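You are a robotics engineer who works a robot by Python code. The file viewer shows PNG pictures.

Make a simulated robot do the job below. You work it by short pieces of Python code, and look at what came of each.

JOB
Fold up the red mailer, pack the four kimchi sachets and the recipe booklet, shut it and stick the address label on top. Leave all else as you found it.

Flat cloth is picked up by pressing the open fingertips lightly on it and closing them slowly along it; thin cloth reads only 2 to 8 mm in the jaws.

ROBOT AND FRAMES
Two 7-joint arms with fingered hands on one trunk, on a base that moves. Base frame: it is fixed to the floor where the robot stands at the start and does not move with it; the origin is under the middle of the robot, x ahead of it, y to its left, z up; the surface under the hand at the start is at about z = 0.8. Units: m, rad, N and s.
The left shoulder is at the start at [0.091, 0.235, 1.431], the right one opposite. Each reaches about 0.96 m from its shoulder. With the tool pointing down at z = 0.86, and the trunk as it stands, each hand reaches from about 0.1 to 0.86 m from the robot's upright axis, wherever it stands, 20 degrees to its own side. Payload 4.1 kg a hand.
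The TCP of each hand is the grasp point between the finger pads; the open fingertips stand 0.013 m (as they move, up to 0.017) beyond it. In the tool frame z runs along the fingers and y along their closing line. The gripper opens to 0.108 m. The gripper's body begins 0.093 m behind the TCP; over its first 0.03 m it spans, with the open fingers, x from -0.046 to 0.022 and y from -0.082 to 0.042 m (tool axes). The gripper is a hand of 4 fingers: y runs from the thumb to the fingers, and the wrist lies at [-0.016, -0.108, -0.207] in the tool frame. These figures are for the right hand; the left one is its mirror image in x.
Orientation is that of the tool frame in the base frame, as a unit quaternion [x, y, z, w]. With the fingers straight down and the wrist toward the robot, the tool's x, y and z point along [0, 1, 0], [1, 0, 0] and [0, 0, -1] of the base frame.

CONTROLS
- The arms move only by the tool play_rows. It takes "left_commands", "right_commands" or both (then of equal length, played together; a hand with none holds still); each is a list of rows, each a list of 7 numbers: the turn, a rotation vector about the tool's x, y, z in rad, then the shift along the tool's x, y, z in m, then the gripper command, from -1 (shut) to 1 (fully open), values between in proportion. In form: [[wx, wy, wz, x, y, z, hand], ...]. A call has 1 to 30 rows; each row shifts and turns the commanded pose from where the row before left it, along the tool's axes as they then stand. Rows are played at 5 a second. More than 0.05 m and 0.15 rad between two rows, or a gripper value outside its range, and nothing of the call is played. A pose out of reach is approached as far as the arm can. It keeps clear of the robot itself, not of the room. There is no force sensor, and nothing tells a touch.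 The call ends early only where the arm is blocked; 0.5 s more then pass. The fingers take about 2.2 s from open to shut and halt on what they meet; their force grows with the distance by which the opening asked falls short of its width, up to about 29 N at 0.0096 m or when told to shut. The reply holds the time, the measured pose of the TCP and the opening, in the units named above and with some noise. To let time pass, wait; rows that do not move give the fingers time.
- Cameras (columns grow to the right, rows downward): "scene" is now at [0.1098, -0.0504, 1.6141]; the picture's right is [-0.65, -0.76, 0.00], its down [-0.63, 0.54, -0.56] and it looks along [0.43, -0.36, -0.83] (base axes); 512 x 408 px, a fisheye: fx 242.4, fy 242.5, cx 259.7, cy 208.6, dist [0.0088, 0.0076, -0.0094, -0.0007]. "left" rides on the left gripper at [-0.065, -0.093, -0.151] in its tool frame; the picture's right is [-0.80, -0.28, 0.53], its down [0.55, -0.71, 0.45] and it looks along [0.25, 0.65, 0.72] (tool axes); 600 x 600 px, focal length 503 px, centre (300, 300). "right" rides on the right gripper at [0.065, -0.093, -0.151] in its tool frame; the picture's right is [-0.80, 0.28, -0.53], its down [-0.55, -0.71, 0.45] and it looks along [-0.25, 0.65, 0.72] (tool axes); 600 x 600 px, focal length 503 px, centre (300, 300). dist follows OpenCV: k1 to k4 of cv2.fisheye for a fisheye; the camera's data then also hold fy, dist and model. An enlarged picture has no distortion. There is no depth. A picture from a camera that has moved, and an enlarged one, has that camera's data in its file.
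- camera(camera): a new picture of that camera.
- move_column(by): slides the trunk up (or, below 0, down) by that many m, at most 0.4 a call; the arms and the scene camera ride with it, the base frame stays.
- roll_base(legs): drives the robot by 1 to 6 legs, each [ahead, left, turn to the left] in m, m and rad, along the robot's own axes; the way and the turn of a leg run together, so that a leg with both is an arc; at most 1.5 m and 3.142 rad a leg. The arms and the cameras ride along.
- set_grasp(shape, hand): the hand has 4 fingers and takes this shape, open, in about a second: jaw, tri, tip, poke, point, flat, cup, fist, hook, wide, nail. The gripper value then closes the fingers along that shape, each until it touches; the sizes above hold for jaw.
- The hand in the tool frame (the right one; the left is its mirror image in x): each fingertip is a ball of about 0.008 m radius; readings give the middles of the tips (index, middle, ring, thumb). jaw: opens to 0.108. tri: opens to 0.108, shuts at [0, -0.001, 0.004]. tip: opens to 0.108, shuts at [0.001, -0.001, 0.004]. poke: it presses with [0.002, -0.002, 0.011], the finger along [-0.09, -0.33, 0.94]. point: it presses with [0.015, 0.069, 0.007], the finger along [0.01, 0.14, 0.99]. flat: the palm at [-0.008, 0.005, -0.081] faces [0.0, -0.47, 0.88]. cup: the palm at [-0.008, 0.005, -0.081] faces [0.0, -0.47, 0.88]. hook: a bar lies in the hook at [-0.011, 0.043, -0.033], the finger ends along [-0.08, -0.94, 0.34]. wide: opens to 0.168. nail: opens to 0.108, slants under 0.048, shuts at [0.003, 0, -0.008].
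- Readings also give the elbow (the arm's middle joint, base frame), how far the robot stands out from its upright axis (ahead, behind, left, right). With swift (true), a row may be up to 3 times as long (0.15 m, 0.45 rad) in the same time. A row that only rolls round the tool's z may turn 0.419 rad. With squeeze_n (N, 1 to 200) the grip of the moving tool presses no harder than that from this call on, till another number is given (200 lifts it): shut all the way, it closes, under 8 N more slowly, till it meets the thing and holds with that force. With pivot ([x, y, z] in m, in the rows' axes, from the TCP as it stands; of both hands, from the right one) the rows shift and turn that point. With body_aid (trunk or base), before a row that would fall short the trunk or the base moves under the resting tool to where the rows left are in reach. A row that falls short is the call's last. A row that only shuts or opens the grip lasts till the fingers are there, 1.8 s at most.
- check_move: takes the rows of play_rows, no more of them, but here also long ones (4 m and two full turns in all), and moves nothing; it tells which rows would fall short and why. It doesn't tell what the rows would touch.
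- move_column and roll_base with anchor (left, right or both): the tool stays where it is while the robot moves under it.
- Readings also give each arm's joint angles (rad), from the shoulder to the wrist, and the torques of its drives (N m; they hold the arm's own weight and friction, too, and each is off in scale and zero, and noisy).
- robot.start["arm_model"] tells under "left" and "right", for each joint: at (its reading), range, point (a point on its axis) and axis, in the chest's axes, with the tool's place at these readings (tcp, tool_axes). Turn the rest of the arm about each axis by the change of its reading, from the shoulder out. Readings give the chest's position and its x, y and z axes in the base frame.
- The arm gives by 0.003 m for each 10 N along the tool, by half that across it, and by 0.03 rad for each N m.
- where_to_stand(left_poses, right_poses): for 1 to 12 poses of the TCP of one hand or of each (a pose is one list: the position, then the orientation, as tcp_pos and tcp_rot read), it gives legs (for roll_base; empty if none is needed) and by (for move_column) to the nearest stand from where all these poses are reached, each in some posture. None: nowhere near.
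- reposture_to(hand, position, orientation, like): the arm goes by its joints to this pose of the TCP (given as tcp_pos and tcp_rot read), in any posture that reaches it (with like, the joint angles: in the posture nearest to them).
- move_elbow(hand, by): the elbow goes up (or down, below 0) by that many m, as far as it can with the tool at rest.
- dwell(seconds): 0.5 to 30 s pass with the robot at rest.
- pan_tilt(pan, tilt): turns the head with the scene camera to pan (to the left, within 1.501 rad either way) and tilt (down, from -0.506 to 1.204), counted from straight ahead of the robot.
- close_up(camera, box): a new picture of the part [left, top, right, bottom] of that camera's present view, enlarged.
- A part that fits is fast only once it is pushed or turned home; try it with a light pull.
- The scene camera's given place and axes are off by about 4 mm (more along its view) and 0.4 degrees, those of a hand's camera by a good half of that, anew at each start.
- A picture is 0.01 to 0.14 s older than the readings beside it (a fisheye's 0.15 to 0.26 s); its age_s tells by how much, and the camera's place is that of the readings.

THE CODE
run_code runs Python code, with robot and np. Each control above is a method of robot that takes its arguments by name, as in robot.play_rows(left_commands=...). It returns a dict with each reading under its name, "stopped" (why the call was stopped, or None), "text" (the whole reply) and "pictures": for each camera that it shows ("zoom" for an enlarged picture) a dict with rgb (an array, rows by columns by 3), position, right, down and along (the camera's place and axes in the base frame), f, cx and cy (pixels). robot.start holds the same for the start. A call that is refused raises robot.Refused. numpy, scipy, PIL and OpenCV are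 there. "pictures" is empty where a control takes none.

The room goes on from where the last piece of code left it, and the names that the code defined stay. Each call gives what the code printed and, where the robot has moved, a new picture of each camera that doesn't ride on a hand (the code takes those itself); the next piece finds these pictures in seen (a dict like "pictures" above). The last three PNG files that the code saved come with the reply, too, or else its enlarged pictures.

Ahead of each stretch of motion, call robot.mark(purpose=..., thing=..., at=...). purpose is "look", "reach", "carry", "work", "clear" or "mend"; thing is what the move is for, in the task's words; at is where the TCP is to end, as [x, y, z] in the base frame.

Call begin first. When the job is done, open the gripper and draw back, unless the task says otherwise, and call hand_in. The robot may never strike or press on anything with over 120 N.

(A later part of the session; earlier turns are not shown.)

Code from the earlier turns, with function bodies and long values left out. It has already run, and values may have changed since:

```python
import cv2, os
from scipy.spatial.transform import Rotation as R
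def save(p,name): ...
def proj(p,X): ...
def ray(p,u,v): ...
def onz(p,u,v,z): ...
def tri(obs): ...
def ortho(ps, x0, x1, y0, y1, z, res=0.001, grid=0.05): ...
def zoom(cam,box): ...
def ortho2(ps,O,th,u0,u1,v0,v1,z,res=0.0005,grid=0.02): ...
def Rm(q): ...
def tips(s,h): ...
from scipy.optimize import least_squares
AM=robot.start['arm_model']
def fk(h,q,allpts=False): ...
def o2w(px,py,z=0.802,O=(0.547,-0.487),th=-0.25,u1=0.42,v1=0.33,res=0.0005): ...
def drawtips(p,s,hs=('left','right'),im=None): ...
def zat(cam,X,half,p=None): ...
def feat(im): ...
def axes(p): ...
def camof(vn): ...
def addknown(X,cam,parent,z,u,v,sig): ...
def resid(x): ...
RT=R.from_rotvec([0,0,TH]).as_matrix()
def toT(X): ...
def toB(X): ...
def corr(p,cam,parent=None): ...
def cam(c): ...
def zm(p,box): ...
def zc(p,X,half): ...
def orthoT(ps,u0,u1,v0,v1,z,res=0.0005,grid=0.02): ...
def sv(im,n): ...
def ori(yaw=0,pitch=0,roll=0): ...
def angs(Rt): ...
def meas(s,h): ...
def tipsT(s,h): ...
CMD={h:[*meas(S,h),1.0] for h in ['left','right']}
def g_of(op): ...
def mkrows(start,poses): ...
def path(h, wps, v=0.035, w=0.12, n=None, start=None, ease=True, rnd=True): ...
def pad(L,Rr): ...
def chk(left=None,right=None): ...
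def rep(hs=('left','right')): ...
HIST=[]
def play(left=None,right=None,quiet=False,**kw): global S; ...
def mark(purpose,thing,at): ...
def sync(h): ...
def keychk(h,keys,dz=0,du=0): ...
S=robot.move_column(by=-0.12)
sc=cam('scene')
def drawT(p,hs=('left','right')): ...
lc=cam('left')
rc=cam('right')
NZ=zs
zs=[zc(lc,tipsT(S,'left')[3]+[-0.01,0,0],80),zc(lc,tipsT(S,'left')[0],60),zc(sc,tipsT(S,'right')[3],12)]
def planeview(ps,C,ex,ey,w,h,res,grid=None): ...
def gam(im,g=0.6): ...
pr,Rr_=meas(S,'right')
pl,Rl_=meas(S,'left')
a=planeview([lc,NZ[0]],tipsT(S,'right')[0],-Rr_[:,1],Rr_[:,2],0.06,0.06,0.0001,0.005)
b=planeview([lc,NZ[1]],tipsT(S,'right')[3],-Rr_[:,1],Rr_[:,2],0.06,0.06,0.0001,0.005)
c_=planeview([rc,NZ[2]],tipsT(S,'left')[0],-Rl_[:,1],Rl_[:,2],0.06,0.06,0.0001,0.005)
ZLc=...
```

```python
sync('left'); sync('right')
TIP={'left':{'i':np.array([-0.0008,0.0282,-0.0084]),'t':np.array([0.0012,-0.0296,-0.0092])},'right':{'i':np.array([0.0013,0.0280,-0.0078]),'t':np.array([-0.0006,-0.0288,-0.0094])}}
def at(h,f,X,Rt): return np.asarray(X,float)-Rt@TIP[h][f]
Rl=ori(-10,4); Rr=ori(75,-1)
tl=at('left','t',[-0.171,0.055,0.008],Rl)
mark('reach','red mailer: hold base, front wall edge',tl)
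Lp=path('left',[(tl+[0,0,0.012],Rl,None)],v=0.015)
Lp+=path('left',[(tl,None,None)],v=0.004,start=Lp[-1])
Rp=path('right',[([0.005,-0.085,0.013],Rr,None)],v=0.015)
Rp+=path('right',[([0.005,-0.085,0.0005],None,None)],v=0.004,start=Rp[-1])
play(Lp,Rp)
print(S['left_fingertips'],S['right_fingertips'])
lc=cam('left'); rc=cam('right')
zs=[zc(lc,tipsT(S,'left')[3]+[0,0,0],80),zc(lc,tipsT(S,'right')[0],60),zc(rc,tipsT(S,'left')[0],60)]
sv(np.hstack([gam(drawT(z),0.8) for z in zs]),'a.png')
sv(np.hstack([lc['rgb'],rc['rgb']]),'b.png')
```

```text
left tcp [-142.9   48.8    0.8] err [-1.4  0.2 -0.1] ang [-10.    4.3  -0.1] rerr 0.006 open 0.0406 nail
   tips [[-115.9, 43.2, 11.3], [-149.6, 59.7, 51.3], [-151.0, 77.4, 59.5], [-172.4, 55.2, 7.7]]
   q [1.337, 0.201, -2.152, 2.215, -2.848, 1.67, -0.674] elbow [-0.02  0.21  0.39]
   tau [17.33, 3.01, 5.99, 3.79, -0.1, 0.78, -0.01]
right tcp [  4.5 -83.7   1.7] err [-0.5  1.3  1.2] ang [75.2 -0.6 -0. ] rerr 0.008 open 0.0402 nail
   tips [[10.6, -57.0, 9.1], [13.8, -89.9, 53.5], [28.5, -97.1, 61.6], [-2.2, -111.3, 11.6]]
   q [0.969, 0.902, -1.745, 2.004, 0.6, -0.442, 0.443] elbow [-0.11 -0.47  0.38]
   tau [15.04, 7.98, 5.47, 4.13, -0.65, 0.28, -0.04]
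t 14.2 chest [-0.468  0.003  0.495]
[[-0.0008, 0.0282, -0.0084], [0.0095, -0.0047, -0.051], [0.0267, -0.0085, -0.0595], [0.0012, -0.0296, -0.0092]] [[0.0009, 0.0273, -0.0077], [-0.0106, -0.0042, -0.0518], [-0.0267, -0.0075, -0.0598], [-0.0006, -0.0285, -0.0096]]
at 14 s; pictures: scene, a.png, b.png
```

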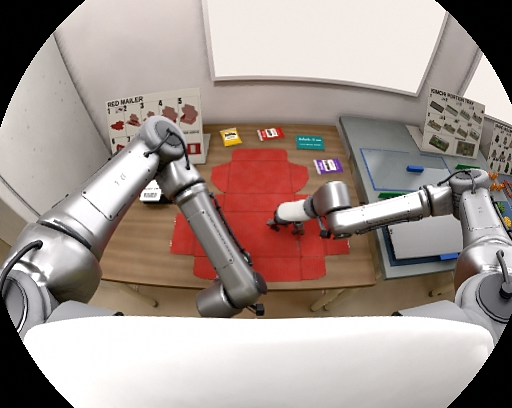

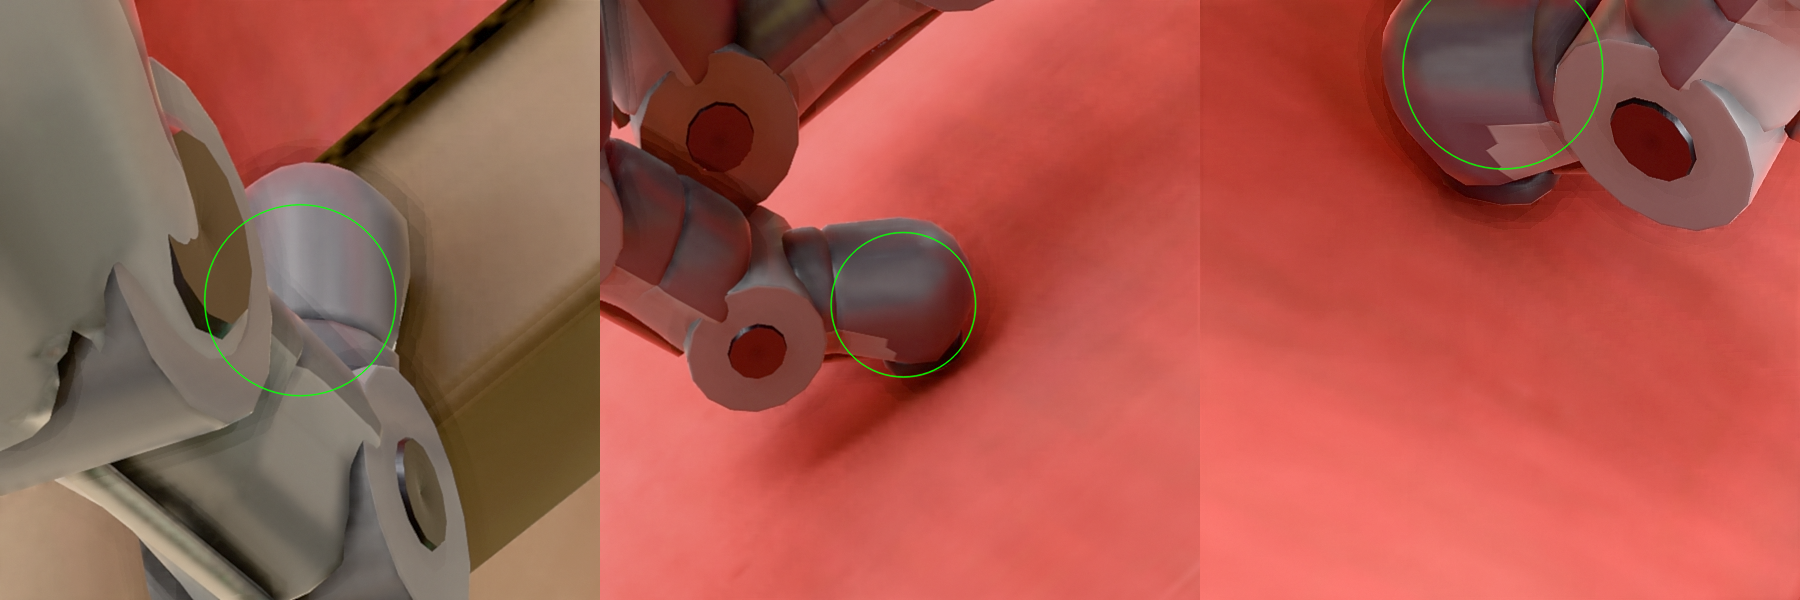

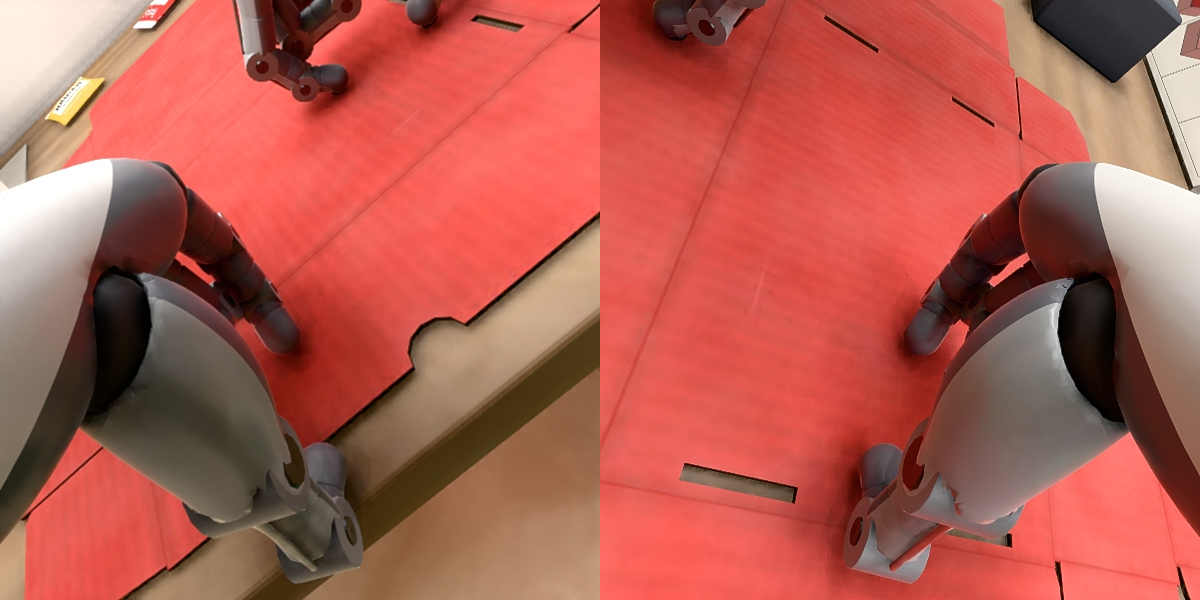

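```python
def rel(h,d,**k): return path(h,[(CMD[h][0]+np.array(d,float),None,None)],**k)
mark('work','red mailer: front wall',CMD['left'][0])
play(rel('left',[0.001,0,-0.0015],n=2),rel('right',[0,0,-0.0012],n=2))
print(S['left_fingertips'],S['right_fingertips'])
```

```text
left tcp [-141.5   49.3    0.8] err [-1.   0.7  1.4] ang [-10.    4.3  -0.1] rerr 0.006 open 0.0406 nail
   tips [[-114.6, 43.8, 11.3], [-148.3, 60.2, 51.3], [-149.7, 77.9, 59.5], [-171.1, 55.8, 7.7]]
   q [1.337, 0.201, -2.154, 2.211, -2.85, 1.667, -0.674] elbow [-0.02  0.21  0.39]
   tau [18.37, 3.27, 5.97, 3.71, 0.01, 0.86, -0.05]
right tcp [  4.7 -83.2   1.4] err [-0.3  1.8  2.1] ang [75.1 -0.2 -0.1] rerr 0.014 open 0.0402 nail
   tips [[10.2, -56.4, 9.5], [13.9, -89.8, 53.2], [28.6, -97.1, 61.3], [-2.1, -110.9, 11.1]]
   q [0.967, 0.902, -1.744, 2.002, 0.599, -0.436, 0.442] elbow [-0.11 -0.47  0.38]
   tau [13.59, 7.31, 4.29, 3.08, -0.45, -0.07, -0.02]
t 14.8 chest [-0.468  0.003  0.495]
[[-0.0008, 0.0282, -0.0084], [0.0095, -0.0047, -0.051], [0.0267, -0.0085, -0.0595], [0.0012, -0.0296, -0.0092]] [[0.0016, 0.0273, -0.0082], [-0.0106, -0.0042, -0.0518], [-0.0267, -0.0075, -0.0598], [-0.0006, -0.0285, -0.0096]]
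at 15 s; pictures: scene
```

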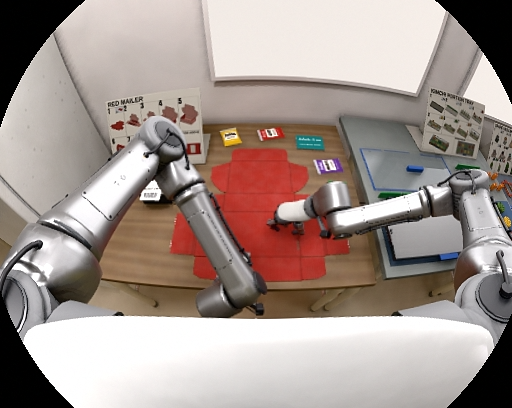

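```python
play(rel('left',[0.003,0,-0.0015],n=2))
print(S['left_fingertips'])
```

```text
left tcp [-138.5   49.4   -0.3] err [-1.   0.8  1.8] ang [-10.    4.2  -0.1] rerr 0.003 open 0.0406 nail
   tips [[-113.9, 43.9, 9.8], [-145.1, 60.3, 50.2], [-146.4, 78.0, 58.4], [-168.0, 55.7, 7.8]]
   q [1.34, 0.206, -2.154, 2.206, -2.85, 1.653, -0.675] elbow [-0.01  0.21  0.4 ]
   tau [17.59, 3.89, 4.66, 1.63, 0.04, 0.75, -0.17]
t 15.7 chest [-0.468  0.003  0.496]
[[-0.0012, 0.0258, -0.0082], [0.0095, -0.0047, -0.051], [0.0267, -0.0085, -0.0595], [0.0011, -0.0295, -0.0103]]
at 16 s; pictures: scene
```

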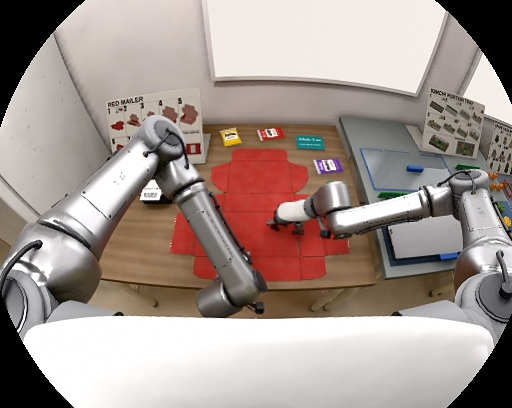

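```python
Rl=ori(-10,8)
play(path('left',[(at('left','t',[-0.1665,0.055,0.0058],Rl),Rl,None),(at('left','t',[-0.159,0.055,0.0058],Rl),Rl,None)],n=6,ease=False))
print(S['left_fingertips'])
lc=cam('left'); rc=cam('right')
zs=[zc(lc,tipsT(S,'left')[3]+[0,0,0],80),zc(lc,[-0.155,0,0],60),zc(lc,[0,-0.12,0],100)]
sv(np.hstack([gam(drawT(z),0.8) for z in zs]),'a.png')
sv(orthoT([lc]+zs,-0.2,0.09,-0.2,0.1,0.002,res=0.0004,grid=0.01),'b.png')
```

```text
left tcp [-132.9   47.7    1.5] err [-3.8 -0.8  0.7] ang [-10.    7.7  -0.1] rerr 0.005 open 0.0411 nail
   tips [[-106.7, 43.2, 12.2], [-142.5, 59.2, 51.4], [-144.4, 77.0, 59.3], [-163.5, 55.4, 5.3]]
   q [1.379, 0.138, -2.21, 2.199, -2.854, 1.702, -0.586] elbow [-0.02  0.18  0.4 ]
   tau [19.16, 4.87, 4.75, 0.5, -0.26, 1.43, -0.22]
t 17.4 chest [-0.468  0.003  0.496]
[[0.0001, 0.0278, -0.007], [0.0095, -0.0047, -0.051], [0.0267, -0.0085, -0.0595], [0.0022, -0.0307, -0.008]]
at 17 s; pictures: scene, a.png, b.png
```

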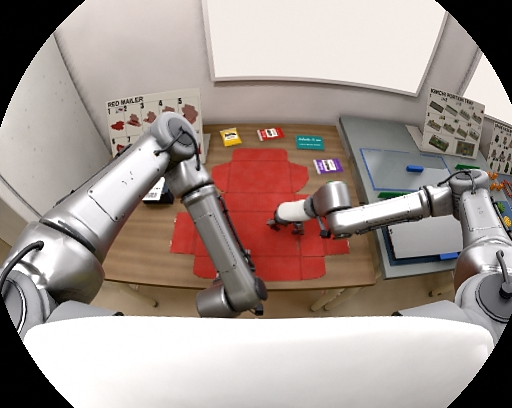

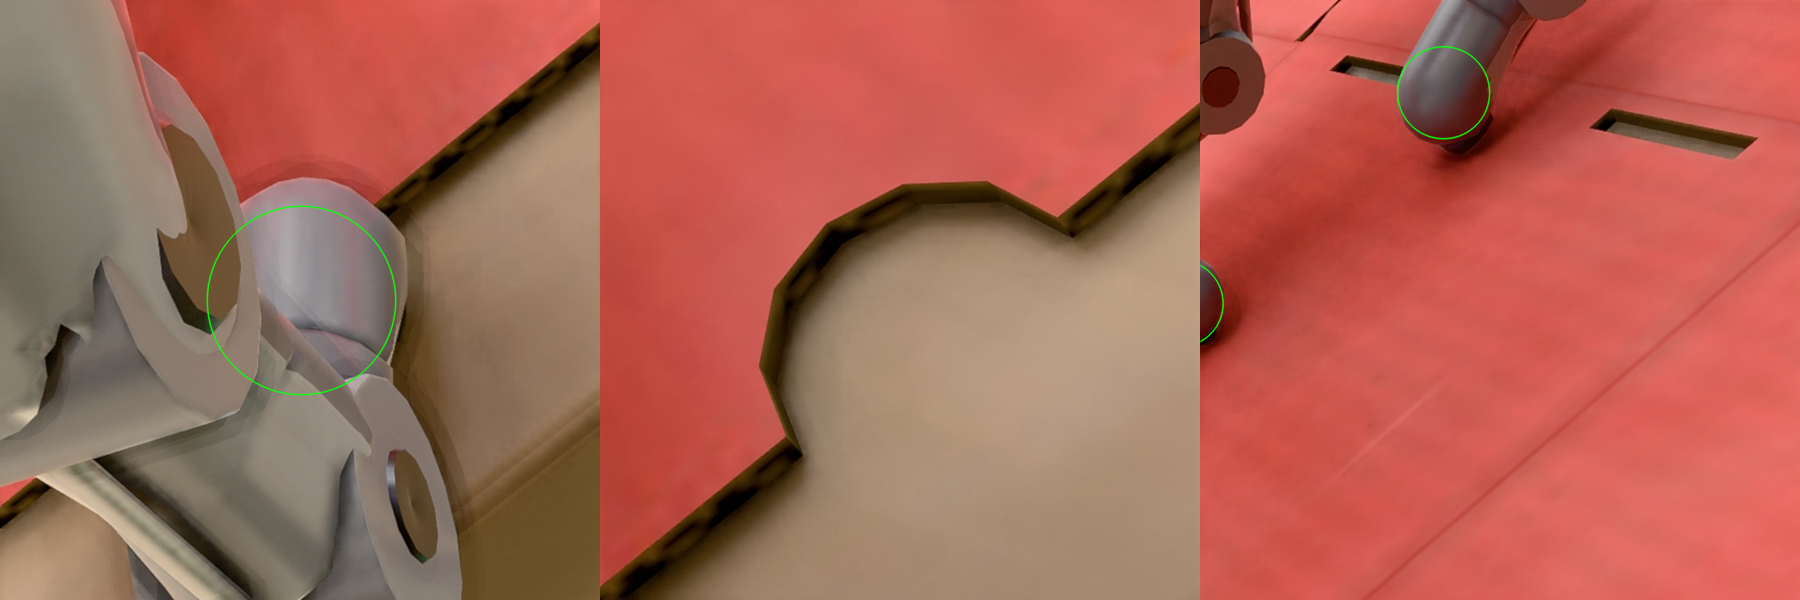

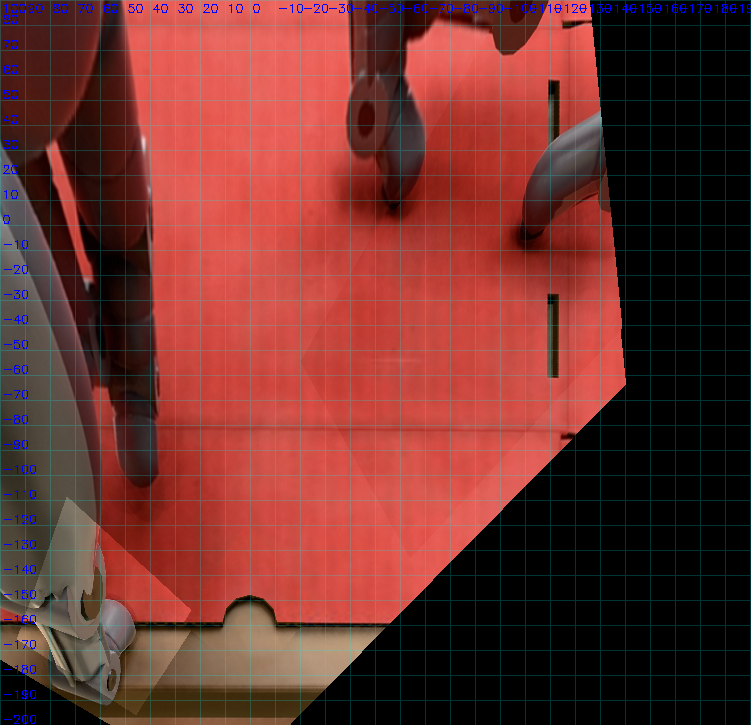

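```python
def nook(phi,r): 
    a=np.radians(phi); return np.array([-0.081-r*np.cos(a)-0.004,0.055,0.001+r*np.sin(a)+0.006])
Lp=[(at('left','t',nook(f,r_),Rl),Rl,CMD['left'][2]) for f,r_ in zip([1,3,6,10,15,20,25],[0.0742,0.0745,0.075,0.075,0.075,0.075,0.075])]
mark('work','red mailer: front wall',Lp[-1][0])
play(Lp)
lc=cam('left'); rc=cam('right')
sv(np.hstack([lc['rgb'],rc['rgb'],gam(zc(lc,tipsT(S,'left')[3],80)['rgb'],0.8)]),'a.png')
```

```text
left tcp [-124.6   48.5   33.4] err [-1.6  0.  -0.3] ang [-10.    8.1   0.1] rerr 0.003 open 0.0397 nail
   tips [[-98.5, 44.0, 44.3], [-134.6, 59.9, 83.2], [-136.5, 77.6, 91.2], [-152.7, 54.9, 38.4]]
   q [1.443, 0.166, -2.168, 2.265, -2.808, 1.716, -0.59] elbow [-0.01  0.18  0.43]
   tau [18.6, 3.7, 5.66, 3.42, 0.03, 0.87, -0.06]
t 19.2 chest [-0.467  0.003  0.495]
at 19 s; pictures: scene, a.png
```

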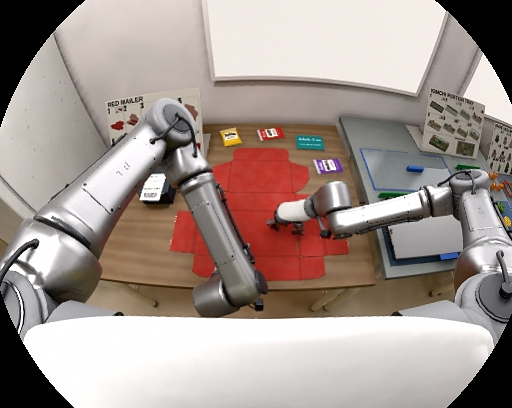

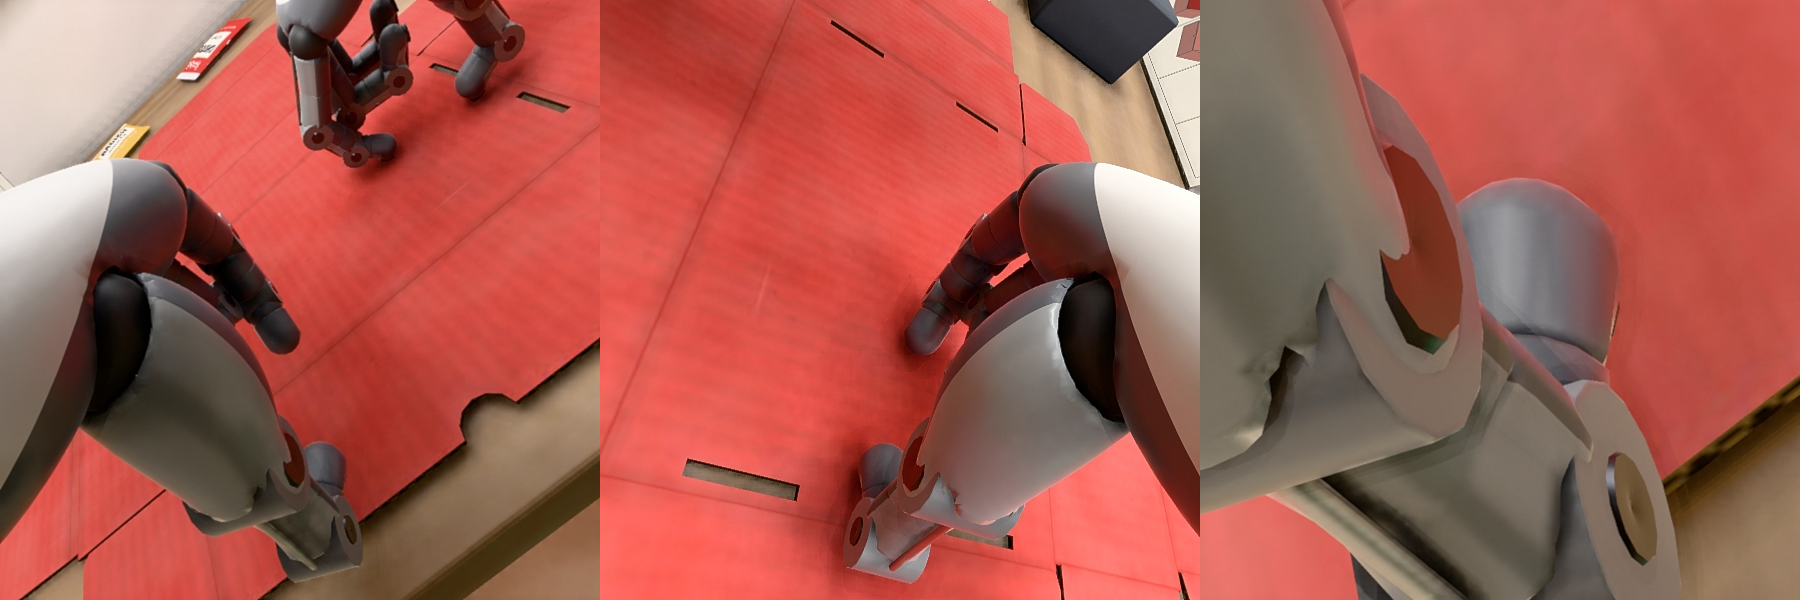

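```python
def chestT(s=None):
    s=s or S; return toT(s['chest position']), RT.T@np.array(s['chest axes'])
print(chestT())
def fkT(h,q,ch=None):
    c0,A=ch or chestT(); p,Rt,pts=fk(h,q,True); return c0+A@p,A@Rt,c0+pts@A.T
for h in ['left','right']:
    p,Rt,pts=fkT(h,S[h+'_joint angles']); print(p-meas(S,h)[0],pts.round(3))
def ik(h,pos,Rt,q0,ch=None,wq=0.002,elb=None):
    lo,hi=np.array(AM[h]['range']).T; q0=np.clip(np.array(q0,float),lo+1e-3,hi-1e-3)
    def f(q):
        p,Rq,pts=fkT(h,q,ch)
        o=np.r_[p-pos,0.2*R.from_matrix(Rq.T@Rt).as_rotvec(),wq*(q-q0)]
        if elb is not None: o=np.r_[o,0.02*(pts[3]-elb)]
        return o
    s_=least_squares(f,q0,bounds=(lo,hi)); return s_.x,np.linalg.norm(s_.fun[:6]),fkT(h,s_.x,ch)[2][3]
c0,A=chestT(); ch2=(c0+[-0.122,0,0],A)
for pose in [([-0.26,0.08,0.12],(-35,25)),([-0.25,0.05,0.0],(-35,25)),([-0.15,0.05,0.08],(-35,25)),([-0.0,0.2,0.0],(-90,25)),([-0.12,0.14,0.1],(-90,0))]:
    for q0 in [[0.9,0.9,-1.7,2.0,0.6,-0.4,0.44],S['left_joint angles']]:
        q,e,el=ik('left',np.array(pose[0]),ori(*pose[1]),q0,ch2); print(pose,q.round(2),round(e,4),el.round(2))
```

```text
(array([-0.46659923,  0.00318502,  0.4952    ]), array([[ 8.76510626e-01, -4.81359952e-01, -3.46999859e-03],
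       [ 4.81359952e-01,  8.76510626e-01,  2.43124998e-04],
       [ 3.00000000e-03, -1.90000000e-03,  1.00000000e+00]]))
[-0.06268742  0.15971772  0.00307847] [[-0.49   0.183  0.495]
 [-0.504  0.253  0.513]
 [-0.4    0.298  0.496]
 [-0.153  0.384  0.43 ]
 [-0.177  0.302  0.36 ]
 [-0.323  0.18   0.225]
 [-0.286  0.192  0.186]]
[-0.01542836  0.23874147  0.00441138] [[-0.331 -0.108  0.497]
 [-0.281 -0.161  0.506]
 [-0.175 -0.192  0.475]
 [ 0.073 -0.242  0.38 ]
 [ 0.06  -0.157  0.31 ]
 [ 0.028  0.054  0.215]
 [ 0.021  0.086  0.171]]
([-0.26, 0.08, 0.12], (-35, 25)) [ 0.38  0.56 -1.43  2.33 -0.19 -0.88  0.72] 0.0 [-0.59  0.47  0.18]
([-0.26, 0.08, 0.12], (-35, 25)) [ 0.53  0.6  -1.13  2.31 -2.86  0.87 -2.61] 0.0003 [-0.54  0.5   0.22]
([-0.25, 0.05, 0.0], (-35, 25)) [ 0.14  0.42 -1.34  1.96 -0.25 -0.58  0.55] 0.0001 [-0.65  0.39  0.14]
([-0.25, 0.05, 0.0], (-35, 25)) [ 0.25  0.46 -1.09  1.96 -2.86  0.57 -2.97] 0.0002 [-0.61  0.42  0.15]
([-0.15, 0.05, 0.08], (-35, 25)) [ 0.5   0.36 -1.37  1.97 -0.06 -0.74  0.71] 0.0 [-0.51  0.42  0.18]
([-0.15, 0.05, 0.08], (-35, 25)) [ 0.76  0.43 -1.25  1.93 -2.86  0.7  -2.49] 0.0002 [-0.44  0.47  0.25]
([-0.0, 0.2, 0.0], (-90, 25)) [ 1.05 -0.06 -0.49  0.37  1.6  -1.42 -1.83] 0.0162 [-0.3   0.32  0.32]
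([-0.0, 0.2, 0.0], (-90, 25)) [ 1.25 -0.09 -2.2   0.12 -2.86 -1.34 -2.05] 0.0234 [-0.28  0.3   0.34]
([-0.12, 0.14, 0.1], (-90, 0)) [ 1.16  0.44 -1.37  1.75  1.6  -0.94 -0.69] 0.0001 [-0.35  0.48  0.38]
([-0.12, 0.14, 0.1], (-90, 0)) [ 1.9   0.14 -2.25  1.46 -2.86 -0.48 -1.9 ] 0.0001 [-0.26  0.33  0.6 ]
at 19 s; pictures: none, as the robot has not moved
```

```python
def chestT(s=None):
    s=s or S; return toT(s['chest position']), RT.T@np.array(s['chest axes']).T
for h in ['left','right']:
    p,Rt,pts=fkT(h,S[h+'_joint angles']); print(p-meas(S,h)[0],pts.round(3))
c0,A=chestT(); ch2=(c0+[-0.122,0,0],A)
for pose in [([-0.26,0.08,0.12],(-35,25)),([-0.25,0.05,0.0],(-35,25)),([-0.15,0.05,0.08],(-35,25)),([-0.0,0.2,0.0],(-90,25)),([-0.12,0.14,0.1],(-90,0)),([-0.12,0.0,0.1],(0,0))]:
    for q0 in [[0.9,0.9,-1.7,2.0,0.6,-0.4,0.44],S['left_joint angles']]:
        q,e,el=ik('left',np.array(pose[0]),ori(*pose[1]),q0,ch2); print(pose,q.round(2),round(e,4),el.round(2))
```

```text
[-0.0014319   0.00179465  0.00106121] [[-0.401  0.172  0.495]
 [-0.38   0.24   0.513]
 [-0.267  0.23   0.495]
 [-0.009  0.186  0.428]
 [-0.07   0.127  0.358]
 [-0.258  0.09   0.224]
 [-0.219  0.083  0.185]]
[-0.00215148  0.00275547  0.00118604] [[-0.401 -0.159  0.496]
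 [-0.383 -0.23   0.505]
 [-0.305 -0.308  0.473]
 [-0.112 -0.47   0.376]
 [-0.083 -0.39   0.307]
 [-0.01  -0.189  0.211]
 [-0.001 -0.158  0.167]]
([-0.26, 0.08, 0.12], (-35, 25)) [-0.12  0.77 -1.14  2.48 -0.56 -0.89  0.87] 0.0001 [-0.56  0.49  0.2 ]
([-0.26, 0.08, 0.12], (-35, 25)) [ 1.79 -0.38 -2.57  2.51 -2.86  2.01 -0.02] 0.0212 [-0.22 -0.02  0.48]
([-0.25, 0.05, 0.0], (-35, 25)) [-0.37  0.45 -0.9   2.1  -0.48 -0.51  0.54] 0.0001 [-0.65  0.38  0.16]
([-0.25, 0.05, 0.0], (-35, 25)) [ 1.56 -0.34 -2.57  2.17 -2.86  1.84 -0.26] 0.0395 [-0.2   0.02  0.42]
([-0.15, 0.05, 0.08], (-35, 25)) [ 0.12  0.66 -1.08  2.21 -0.36 -0.82  0.9 ] 0.0001 [-0.46  0.46  0.18]
([-0.15, 0.05, 0.08], (-35, 25)) [ 1.89 -0.27 -2.57  2.23 -2.86  1.64 -0.11] 0.0384 [-0.2   0.    0.53]
([-0.0, 0.2, 0.0], (-90, 25)) [ 1.08  0.83 -2.08  1.15  0.38  0.91  0.61] 0.0001 [-0.21  0.46  0.39]
([-0.0, 0.2, 0.0], (-90, 25)) [ 1.21  0.75 -2.01  0.99 -2.86 -0.98 -2.26] 0.0001 [-0.17  0.42  0.42]
([-0.12, 0.14, 0.1], (-90, 0)) [ 1.27  1.09 -1.81  2.19  1.33 -0.41 -0.25] 0.0001 [-0.23  0.51  0.49]
([-0.12, 0.14, 0.1], (-90, 0)) [ 1.78  0.78 -2.33  1.92 -2.86 -0.16 -2.01] 0.0001 [-0.15  0.37  0.62]
([-0.12, 0.0, 0.1], (0, 0)) [ 0.69  0.41 -1.33  2.15  0.1  -1.81  1.55] 0.0001 [-0.26  0.34  0.22]
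([-0.12, 0.0, 0.1], (0, 0)) [ 1.64  0.38 -1.91  1.98 -2.38  1.29 -0.92] 0.0 [-0.12  0.24  0.53]
at 19 s; pictures: none, as the robot has not moved
```

```python
mark('carry','red mailer: draw it to the table edge',CMD['right'][0]+[-0.015,0,0])
Lp=path('left',[([-0.12,0.09,0.10],None,0.2),([-0.08,0.20,0.17],ori(-20,10),1.0)])
Rp=rel('right',[-0.015,0,0],n=len(Lp))
play(Lp,Rp)
sc=cam('scene')
def scz(sc,box=None,step=55,size=70):
    box=box or [150,130,370,300]
    zs=[zm(sc,box)]
    for u in range(box[0],box[2]-size+step,step):
        for v in range(box[1],box[3]-size+step,step):
            zs.append(zm(sc,[u,min(v,408-size),u+size,min(v,408-size)+size]))
    return zs
zs=scz(sc)
sv(orthoT(zs,-0.22,0.42,-0.33,0.33,0.002,res=0.0006,grid=0.02),'a.png')
q0=np.array(S['left_joint angles'])
qt,e,el=ik('left',np.array([-0.15,0.12,0.13]),ori(-35,25),[-0.12,0.77,-1.14,2.4,-0.56,-0.89,0.87]); print(qt.round(2),e,el)
for t in np.linspace(0,1,9):
    p,Rt,pts=fkT('left',q0+(qt-q0)*t); print(p.round(2),angs(Rt).round(0),pts[5].round(2),pts[3].round(2))
```

```text
left tcp [-110.5  115.4  116.5] err [-30.5 -84.6 -53.5] ang [-12.6   8.8   0. ] rerr 0.132 open 0.0839 nail
   tips [[-61.7, 104.7, 120.1], [-120.6, 127.4, 166.2], [-121.8, 145.3, 174.0], [-157.2, 132.0, 105.6]]
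   q [1.906, -0.148, -2.494, 2.512, -2.735, 1.602, 0.093] elbow [-0.06  0.03  0.55]
   tau [16.92, 5.79, 1.44, 3.98, 0.66, 1.2, -0.03]
right tcp [ -5.  -85.5   1.1] err [ 5.  -0.5  1.8] ang [75.  -0.2 -0.1] rerr 0.014 open 0.0406 nail
   tips [[1.3, -59.0, 8.8], [4.1, -92.1, 52.9], [18.8, -99.4, 61.0], [-11.8, -113.2, 10.8]]
   q [0.944, 0.911, -1.731, 2.025, 0.569, -0.457, 0.454] elbow [-0.12 -0.48  0.37]
   tau [13.61, 6.83, 4.32, 5.18, -0.34, 0.15, -0.01]
t 21.8 chest [-0.467  0.002  0.495]
[-0.06  1.01 -1.21  2.51 -0.69 -0.83  1.14] 0.0001369780457109743 [-0.41184462  0.55173182  0.26418987]
[-0.11  0.12  0.12] [-12.   9.  -0.] [-0.24  0.16  0.31] [-0.05  0.04  0.55]
[-0.27  0.14  0.07] [ 16. -21.   0.] [-0.29  0.15  0.3 ] [-0.02  0.1   0.49]
[-0.42  0.11  0.09] [ 41. -48.  16.] [-0.33  0.13  0.31] [-0.01  0.18  0.41]
[-0.51  0.04  0.18] [ 60. -68.  43.] [-0.34  0.12  0.32] [-0.04  0.26  0.34]
[-0.5  -0.04  0.28] [ 74. -84.  75.] [-0.33  0.11  0.33] [-0.08  0.33  0.28]
[-0.4  -0.09  0.34] [-92.  83.  72.] [-0.31  0.12  0.33] [-0.16  0.4   0.24]
[-0.27 -0.08  0.33] [-78.  68.  40.] [-0.29  0.15  0.32] [-0.24  0.46  0.22]
[-0.17 -0.01  0.24] [-59.  50.  14.] [-0.29  0.19  0.3 ] [-0.33  0.51  0.23]
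[-0.15  0.12  0.13] [-35.  25.  -0.] [-0.29  0.24  0.27] [-0.41  0.55  0.26]
at 22 s; pictures: scene, a.png
```

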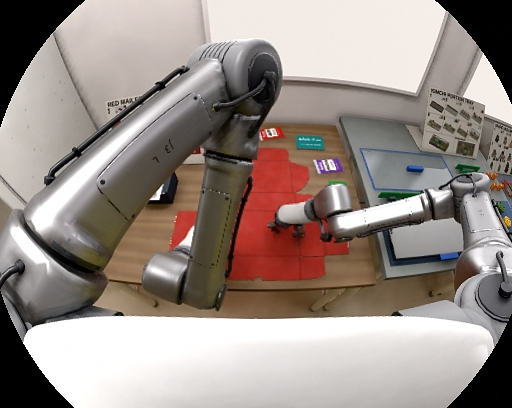

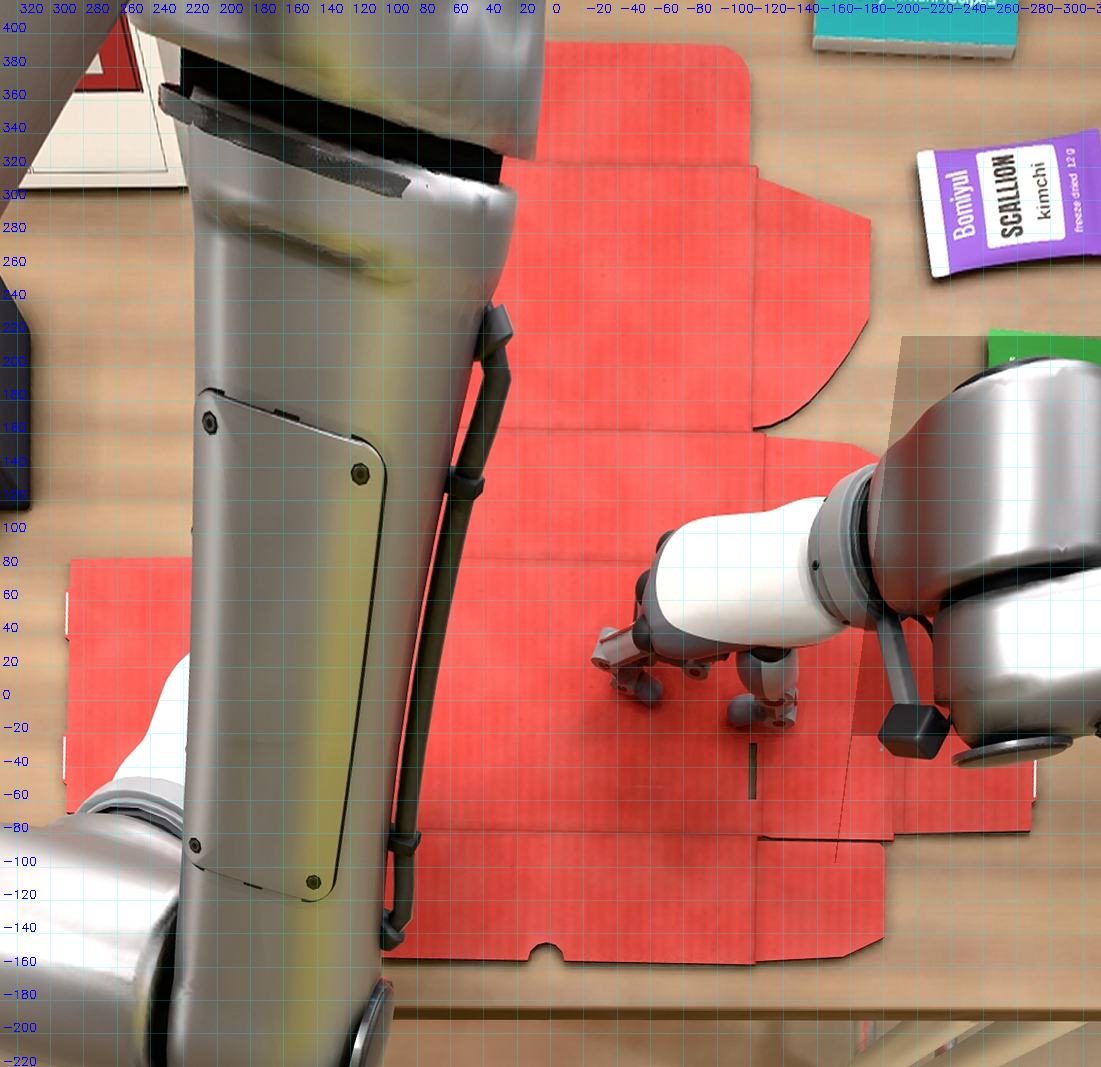

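```python
print(S['text'][:900]); print([k for k in S.keys()])
```

```text
t: 21.8
left_tcp_pos: [0.4685, -0.3505, 0.9185]
left_tcp_rot: [0.85, 0.521, 0.04, 0.065]
left_opening: 0.0839
left_shape: nail
left_fingertips: [[0.0001, 0.05, 0.0041], [0.0095, -0.0047, -0.051], [0.0267, -0.0085, -0.0595], [0.006, -0.0502, 0.0033]]
left_joint angles: [1.906, -0.148, -2.494, 2.512, -2.735, 1.602, 0.093]
left_joint torques: [16.92, 5.79, 1.44, 3.98, 0.66, 1.2, -0.03]
left_elbow: [0.5013, -0.4436, 1.354]
left hand out of reach, approached as far as the arm can: row 5 (row 5: the arm would meet the robot's body; short by 0.028 m and 0.035 rad)
right_tcp_pos: [0.5206, -0.5714, 0.8031]
right_tcp_rot: [0.254, 0.967, -0.002, 0.0]
right_opening: 0.0406
right_shape: nail
right_fingertips: [[0.0007, 0.0272, -0.0078], [-0.0106, -0.0042, -0.0518], [-0.0267, -0.0075, -0.0598], [-0.0006, -0.0285, -0.0096]]
right_joint angles: [0.944, 0.911, -1.731, 2.025, 0.569, -0.457, 0.454]
right_j
['stopped', 'text', 't', 'left_tcp_pos', 'left_tcp_rot', 'left_opening', 'left_shape', 'left_fingertips', 'left_joint angles', 'left_joint torques', 'left_elbow', 'left hand out of reach, approached as far as the arm can', 'right_tcp_pos', 'right_tcp_rot', 'right_opening', 'right_shape', 'right_fingertips', 'right_joint angles', 'right_joint torques', 'right_elbow', "left joints allow a turn about the tool's z of", "right joints allow a turn about the tool's z of", 'trunk travel left (down, up)', 'robot x, y, heading', 'stands out', 'chest position', 'chest axes', 'head pan, tilt', 'pictures']
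at 22 s; pictures: none, as the robot has not moved
```

```python
CMD['right']=list(Rp[4]); sync('left'); CMD['left'][2]=Lp[4][2]
print(CMD['right'][0])
def play(left=None,right=None,quiet=False,**kw):
    global S
    left,right=pad(left,right); n=len(left or right)
    nch=int(np.ceil(n/30)); b=np.round(np.linspace(0,n,nch+1)).astype(int)
    if kw.pop('check',True):
        k={}
        def thin(ps): return ps if len(ps)<=30 else [ps[i] for i in np.round(np.linspace(0,len(ps)-1,30)).astype(int)]
        if left: k['left_commands']=mkrows(CMD['left'],thin(left))
        if right: k['right_commands']=mkrows(CMD['right'],thin(right))
        r=robot.check_move(**k)
        if 'every row is in reach' not in r['text']:
            print(r['text']); raise RuntimeError('not in reach; nothing played')
    for i,j in zip(b,b[1:]):
        k=dict(kw)
        if left: k['left_commands']=mkrows(CMD['left'],left[i:j])
        if right: k['right_commands']=mkrows(CMD['right'],right[i:j])
        S=robot.play_rows(**k)
        if left: CMD['left']=list(left[j-1])
        if right: CMD['right']=list(right[j-1])
        HIST.append(({h:list(CMD[h]) for h in CMD},{k_:v_ for k_,v_ in S.items() if k_!='pictures'}))
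        if S['stopped'] or 'out of reach' in S['text'] or 'short by' in S['text']:
            print('STOPPED',S['stopped'],'chunk',i,j); print(S['text']); rep(); raise RuntimeError('stopped')
        for ln in S['text'].split('\n'):
            if not ln.startswith(('t:','left_','right_','trunk travel','robot x','stands out','chest','head pan','left joints allow','right joints allow')): print('NOTE',ln)
    if not quiet: rep([h for h,x in (('left',left),('right',right)) if x])
    return S
def hold(h,n): return [tuple(CMD[h])]*n
mark('mend','red mailer: hold base with the pads',[0.005,-0.05,0.0095])
Rr=ori(88,0.5)
Rp=path('right',[([-0.003,-0.08,0.022],None,0.1),([0.005,-0.05,0.024],Rr,1.0)],n=7)
Rp+=path('right',[([0.005,-0.05,0.016],None,None),([0.005,-0.05,0.009],None,None)],n=4,start=Rp[-1])
play(None,Rp)
mark('carry','red mailer: draw it to the table edge',[-0.01,-0.05,0.009])
play(None,rel('right',[-0.015,0,0],n=4))
sc=cam('scene'); zs=scz(sc)
sv(orthoT(zs,-0.22,0.42,-0.33,0.33,0.002,res=0.0006,grid=0.02),'a.png')
```

```text
[-0.00475904 -0.085      -0.0007    ]
right tcp [  3.4 -49.2  10.7] err [-1.6  0.8  1.7] ang [88.3  0.5 -0.2] rerr 0.006 open 0.1051 nail
   tips [[5.1, 12.0, 8.7], [13.7, -54.1, 62.5], [29.7, -58.0, 70.5], [9.0, -111.4, 8.1]]
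   q [1.175, 0.81, -1.918, 1.963, 0.817, -0.293, 0.234] elbow [-0.06 -0.43  0.42]
   tau [18.04, 6.13, 6.0, 3.42, -0.56, 0.41, 0.02]
t 24.5 chest [-0.467  0.002  0.495]
right tcp [ -9.9 -49.5  11.2] err [0.1 0.5 2.2] ang [88.3  0.5 -0.2] rerr 0.006 open 0.1079 nail
   tips [[-8.4, 12.3, 8.8], [0.4, -54.4, 63.0], [16.4, -58.3, 71.0], [-5.0, -110.8, 8.7]]
   q [1.133, 0.826, -1.888, 2.002, 0.763, -0.335, 0.257] elbow [-0.07 -0.43  0.41]
   tau [16.76, 6.37, 5.74, 4.75, -0.43, 0.73, 0.08]
t 25.6 chest [-0.467  0.002  0.495]
at 26 s; pictures: scene, a.png
```

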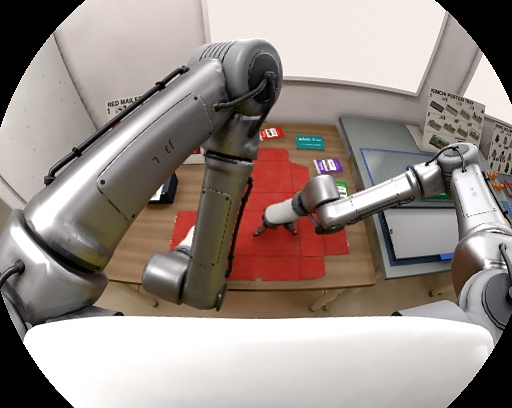

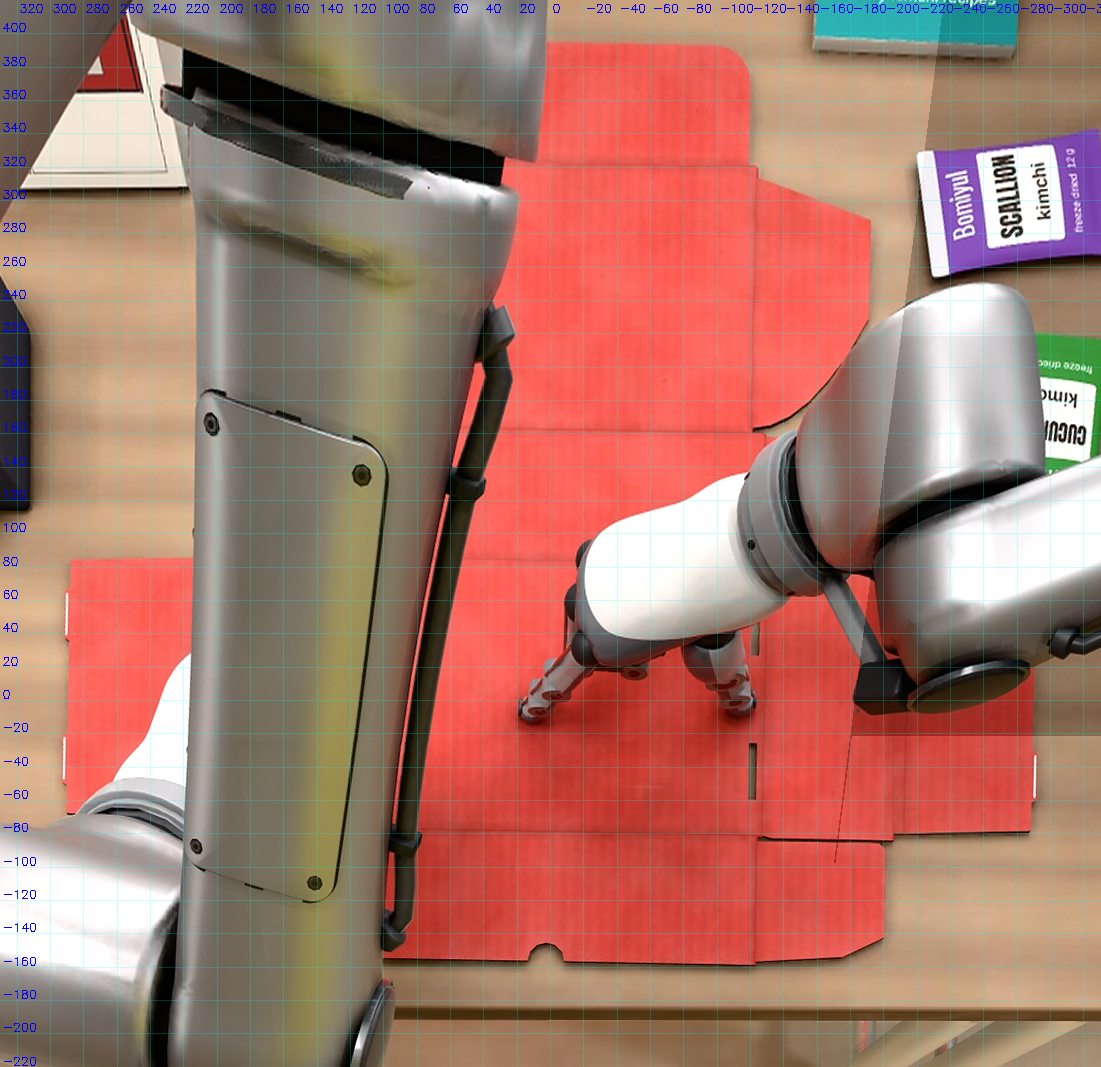

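```python
lc=cam('left'); rc=cam('right')
print(proj(lc,tipsT(S,'right')))
zs=[zc(lc,tipsT(S,'right')[0],45),zc(lc,tipsT(S,'right')[3],45),zc(rc,tipsT(S,'right')[0],60)]
sv(np.hstack([gam(drawT(z),0.7) for z in zs]),'a.png')
zs2=[zc(sc,tipsT(S,'right')[0],10),zc(sc,tipsT(S,'right')[3],10)]
sv(np.hstack([lc['rgb']]+[cv2.resize(gam(drawT(z),0.8),(600,600)) for z in zs2]),'b.png')
for c_,s_ in HIST: print(np.round(s_['right_joint torques'],2),np.round(s_['right_joint angles'],2))
```

```text
[[460.04983224 267.1220294 ]
 [503.17284926 126.5710726 ]
 [485.27825334 105.7406463 ]
 [606.39192471 131.21312645]]
[14.79  7.76  7.15  5.59 -0.85  0.77  0.11] [ 0.86  1.01 -1.62  2.09  0.53 -0.32  0.42]
[15.04  7.98  5.47  4.13 -0.65  0.28 -0.04] [ 0.97  0.9  -1.74  2.    0.6  -0.44  0.44]
[13.59  7.31  4.29  3.08 -0.45 -0.07 -0.02] [ 0.97  0.9  -1.74  2.    0.6  -0.44  0.44]
[ 1.445e+01  7.310e+00  4.000e+00  3.840e+00 -2.700e-01  1.000e-02
 -5.000e-02] [ 0.97  0.9  -1.74  2.    0.6  -0.44  0.44]
[13.92  7.42  3.52  4.26 -0.28  0.03  0.  ] [ 0.97  0.9  -1.74  2.    0.6  -0.44  0.44]
[13.53  6.68  3.56  4.07 -0.31 -0.09  0.04] [ 0.96  0.9  -1.74  2.    0.6  -0.44  0.44]
[ 1.361e+01  6.830e+00  4.320e+00  5.180e+00 -3.400e-01  1.500e-01
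 -1.000e-02] [ 0.94  0.91 -1.73  2.02  0.57 -0.46  0.45]
[18.04  6.13  6.    3.42 -0.56  0.41  0.02] [ 1.18  0.81 -1.92  1.96  0.82 -0.29  0.23]
[16.76  6.37  5.74  4.75 -0.43  0.73  0.08] [ 1.13  0.83 -1.89  2.    0.76 -0.34  0.26]
at 26 s; pictures: a.png, b.png
```

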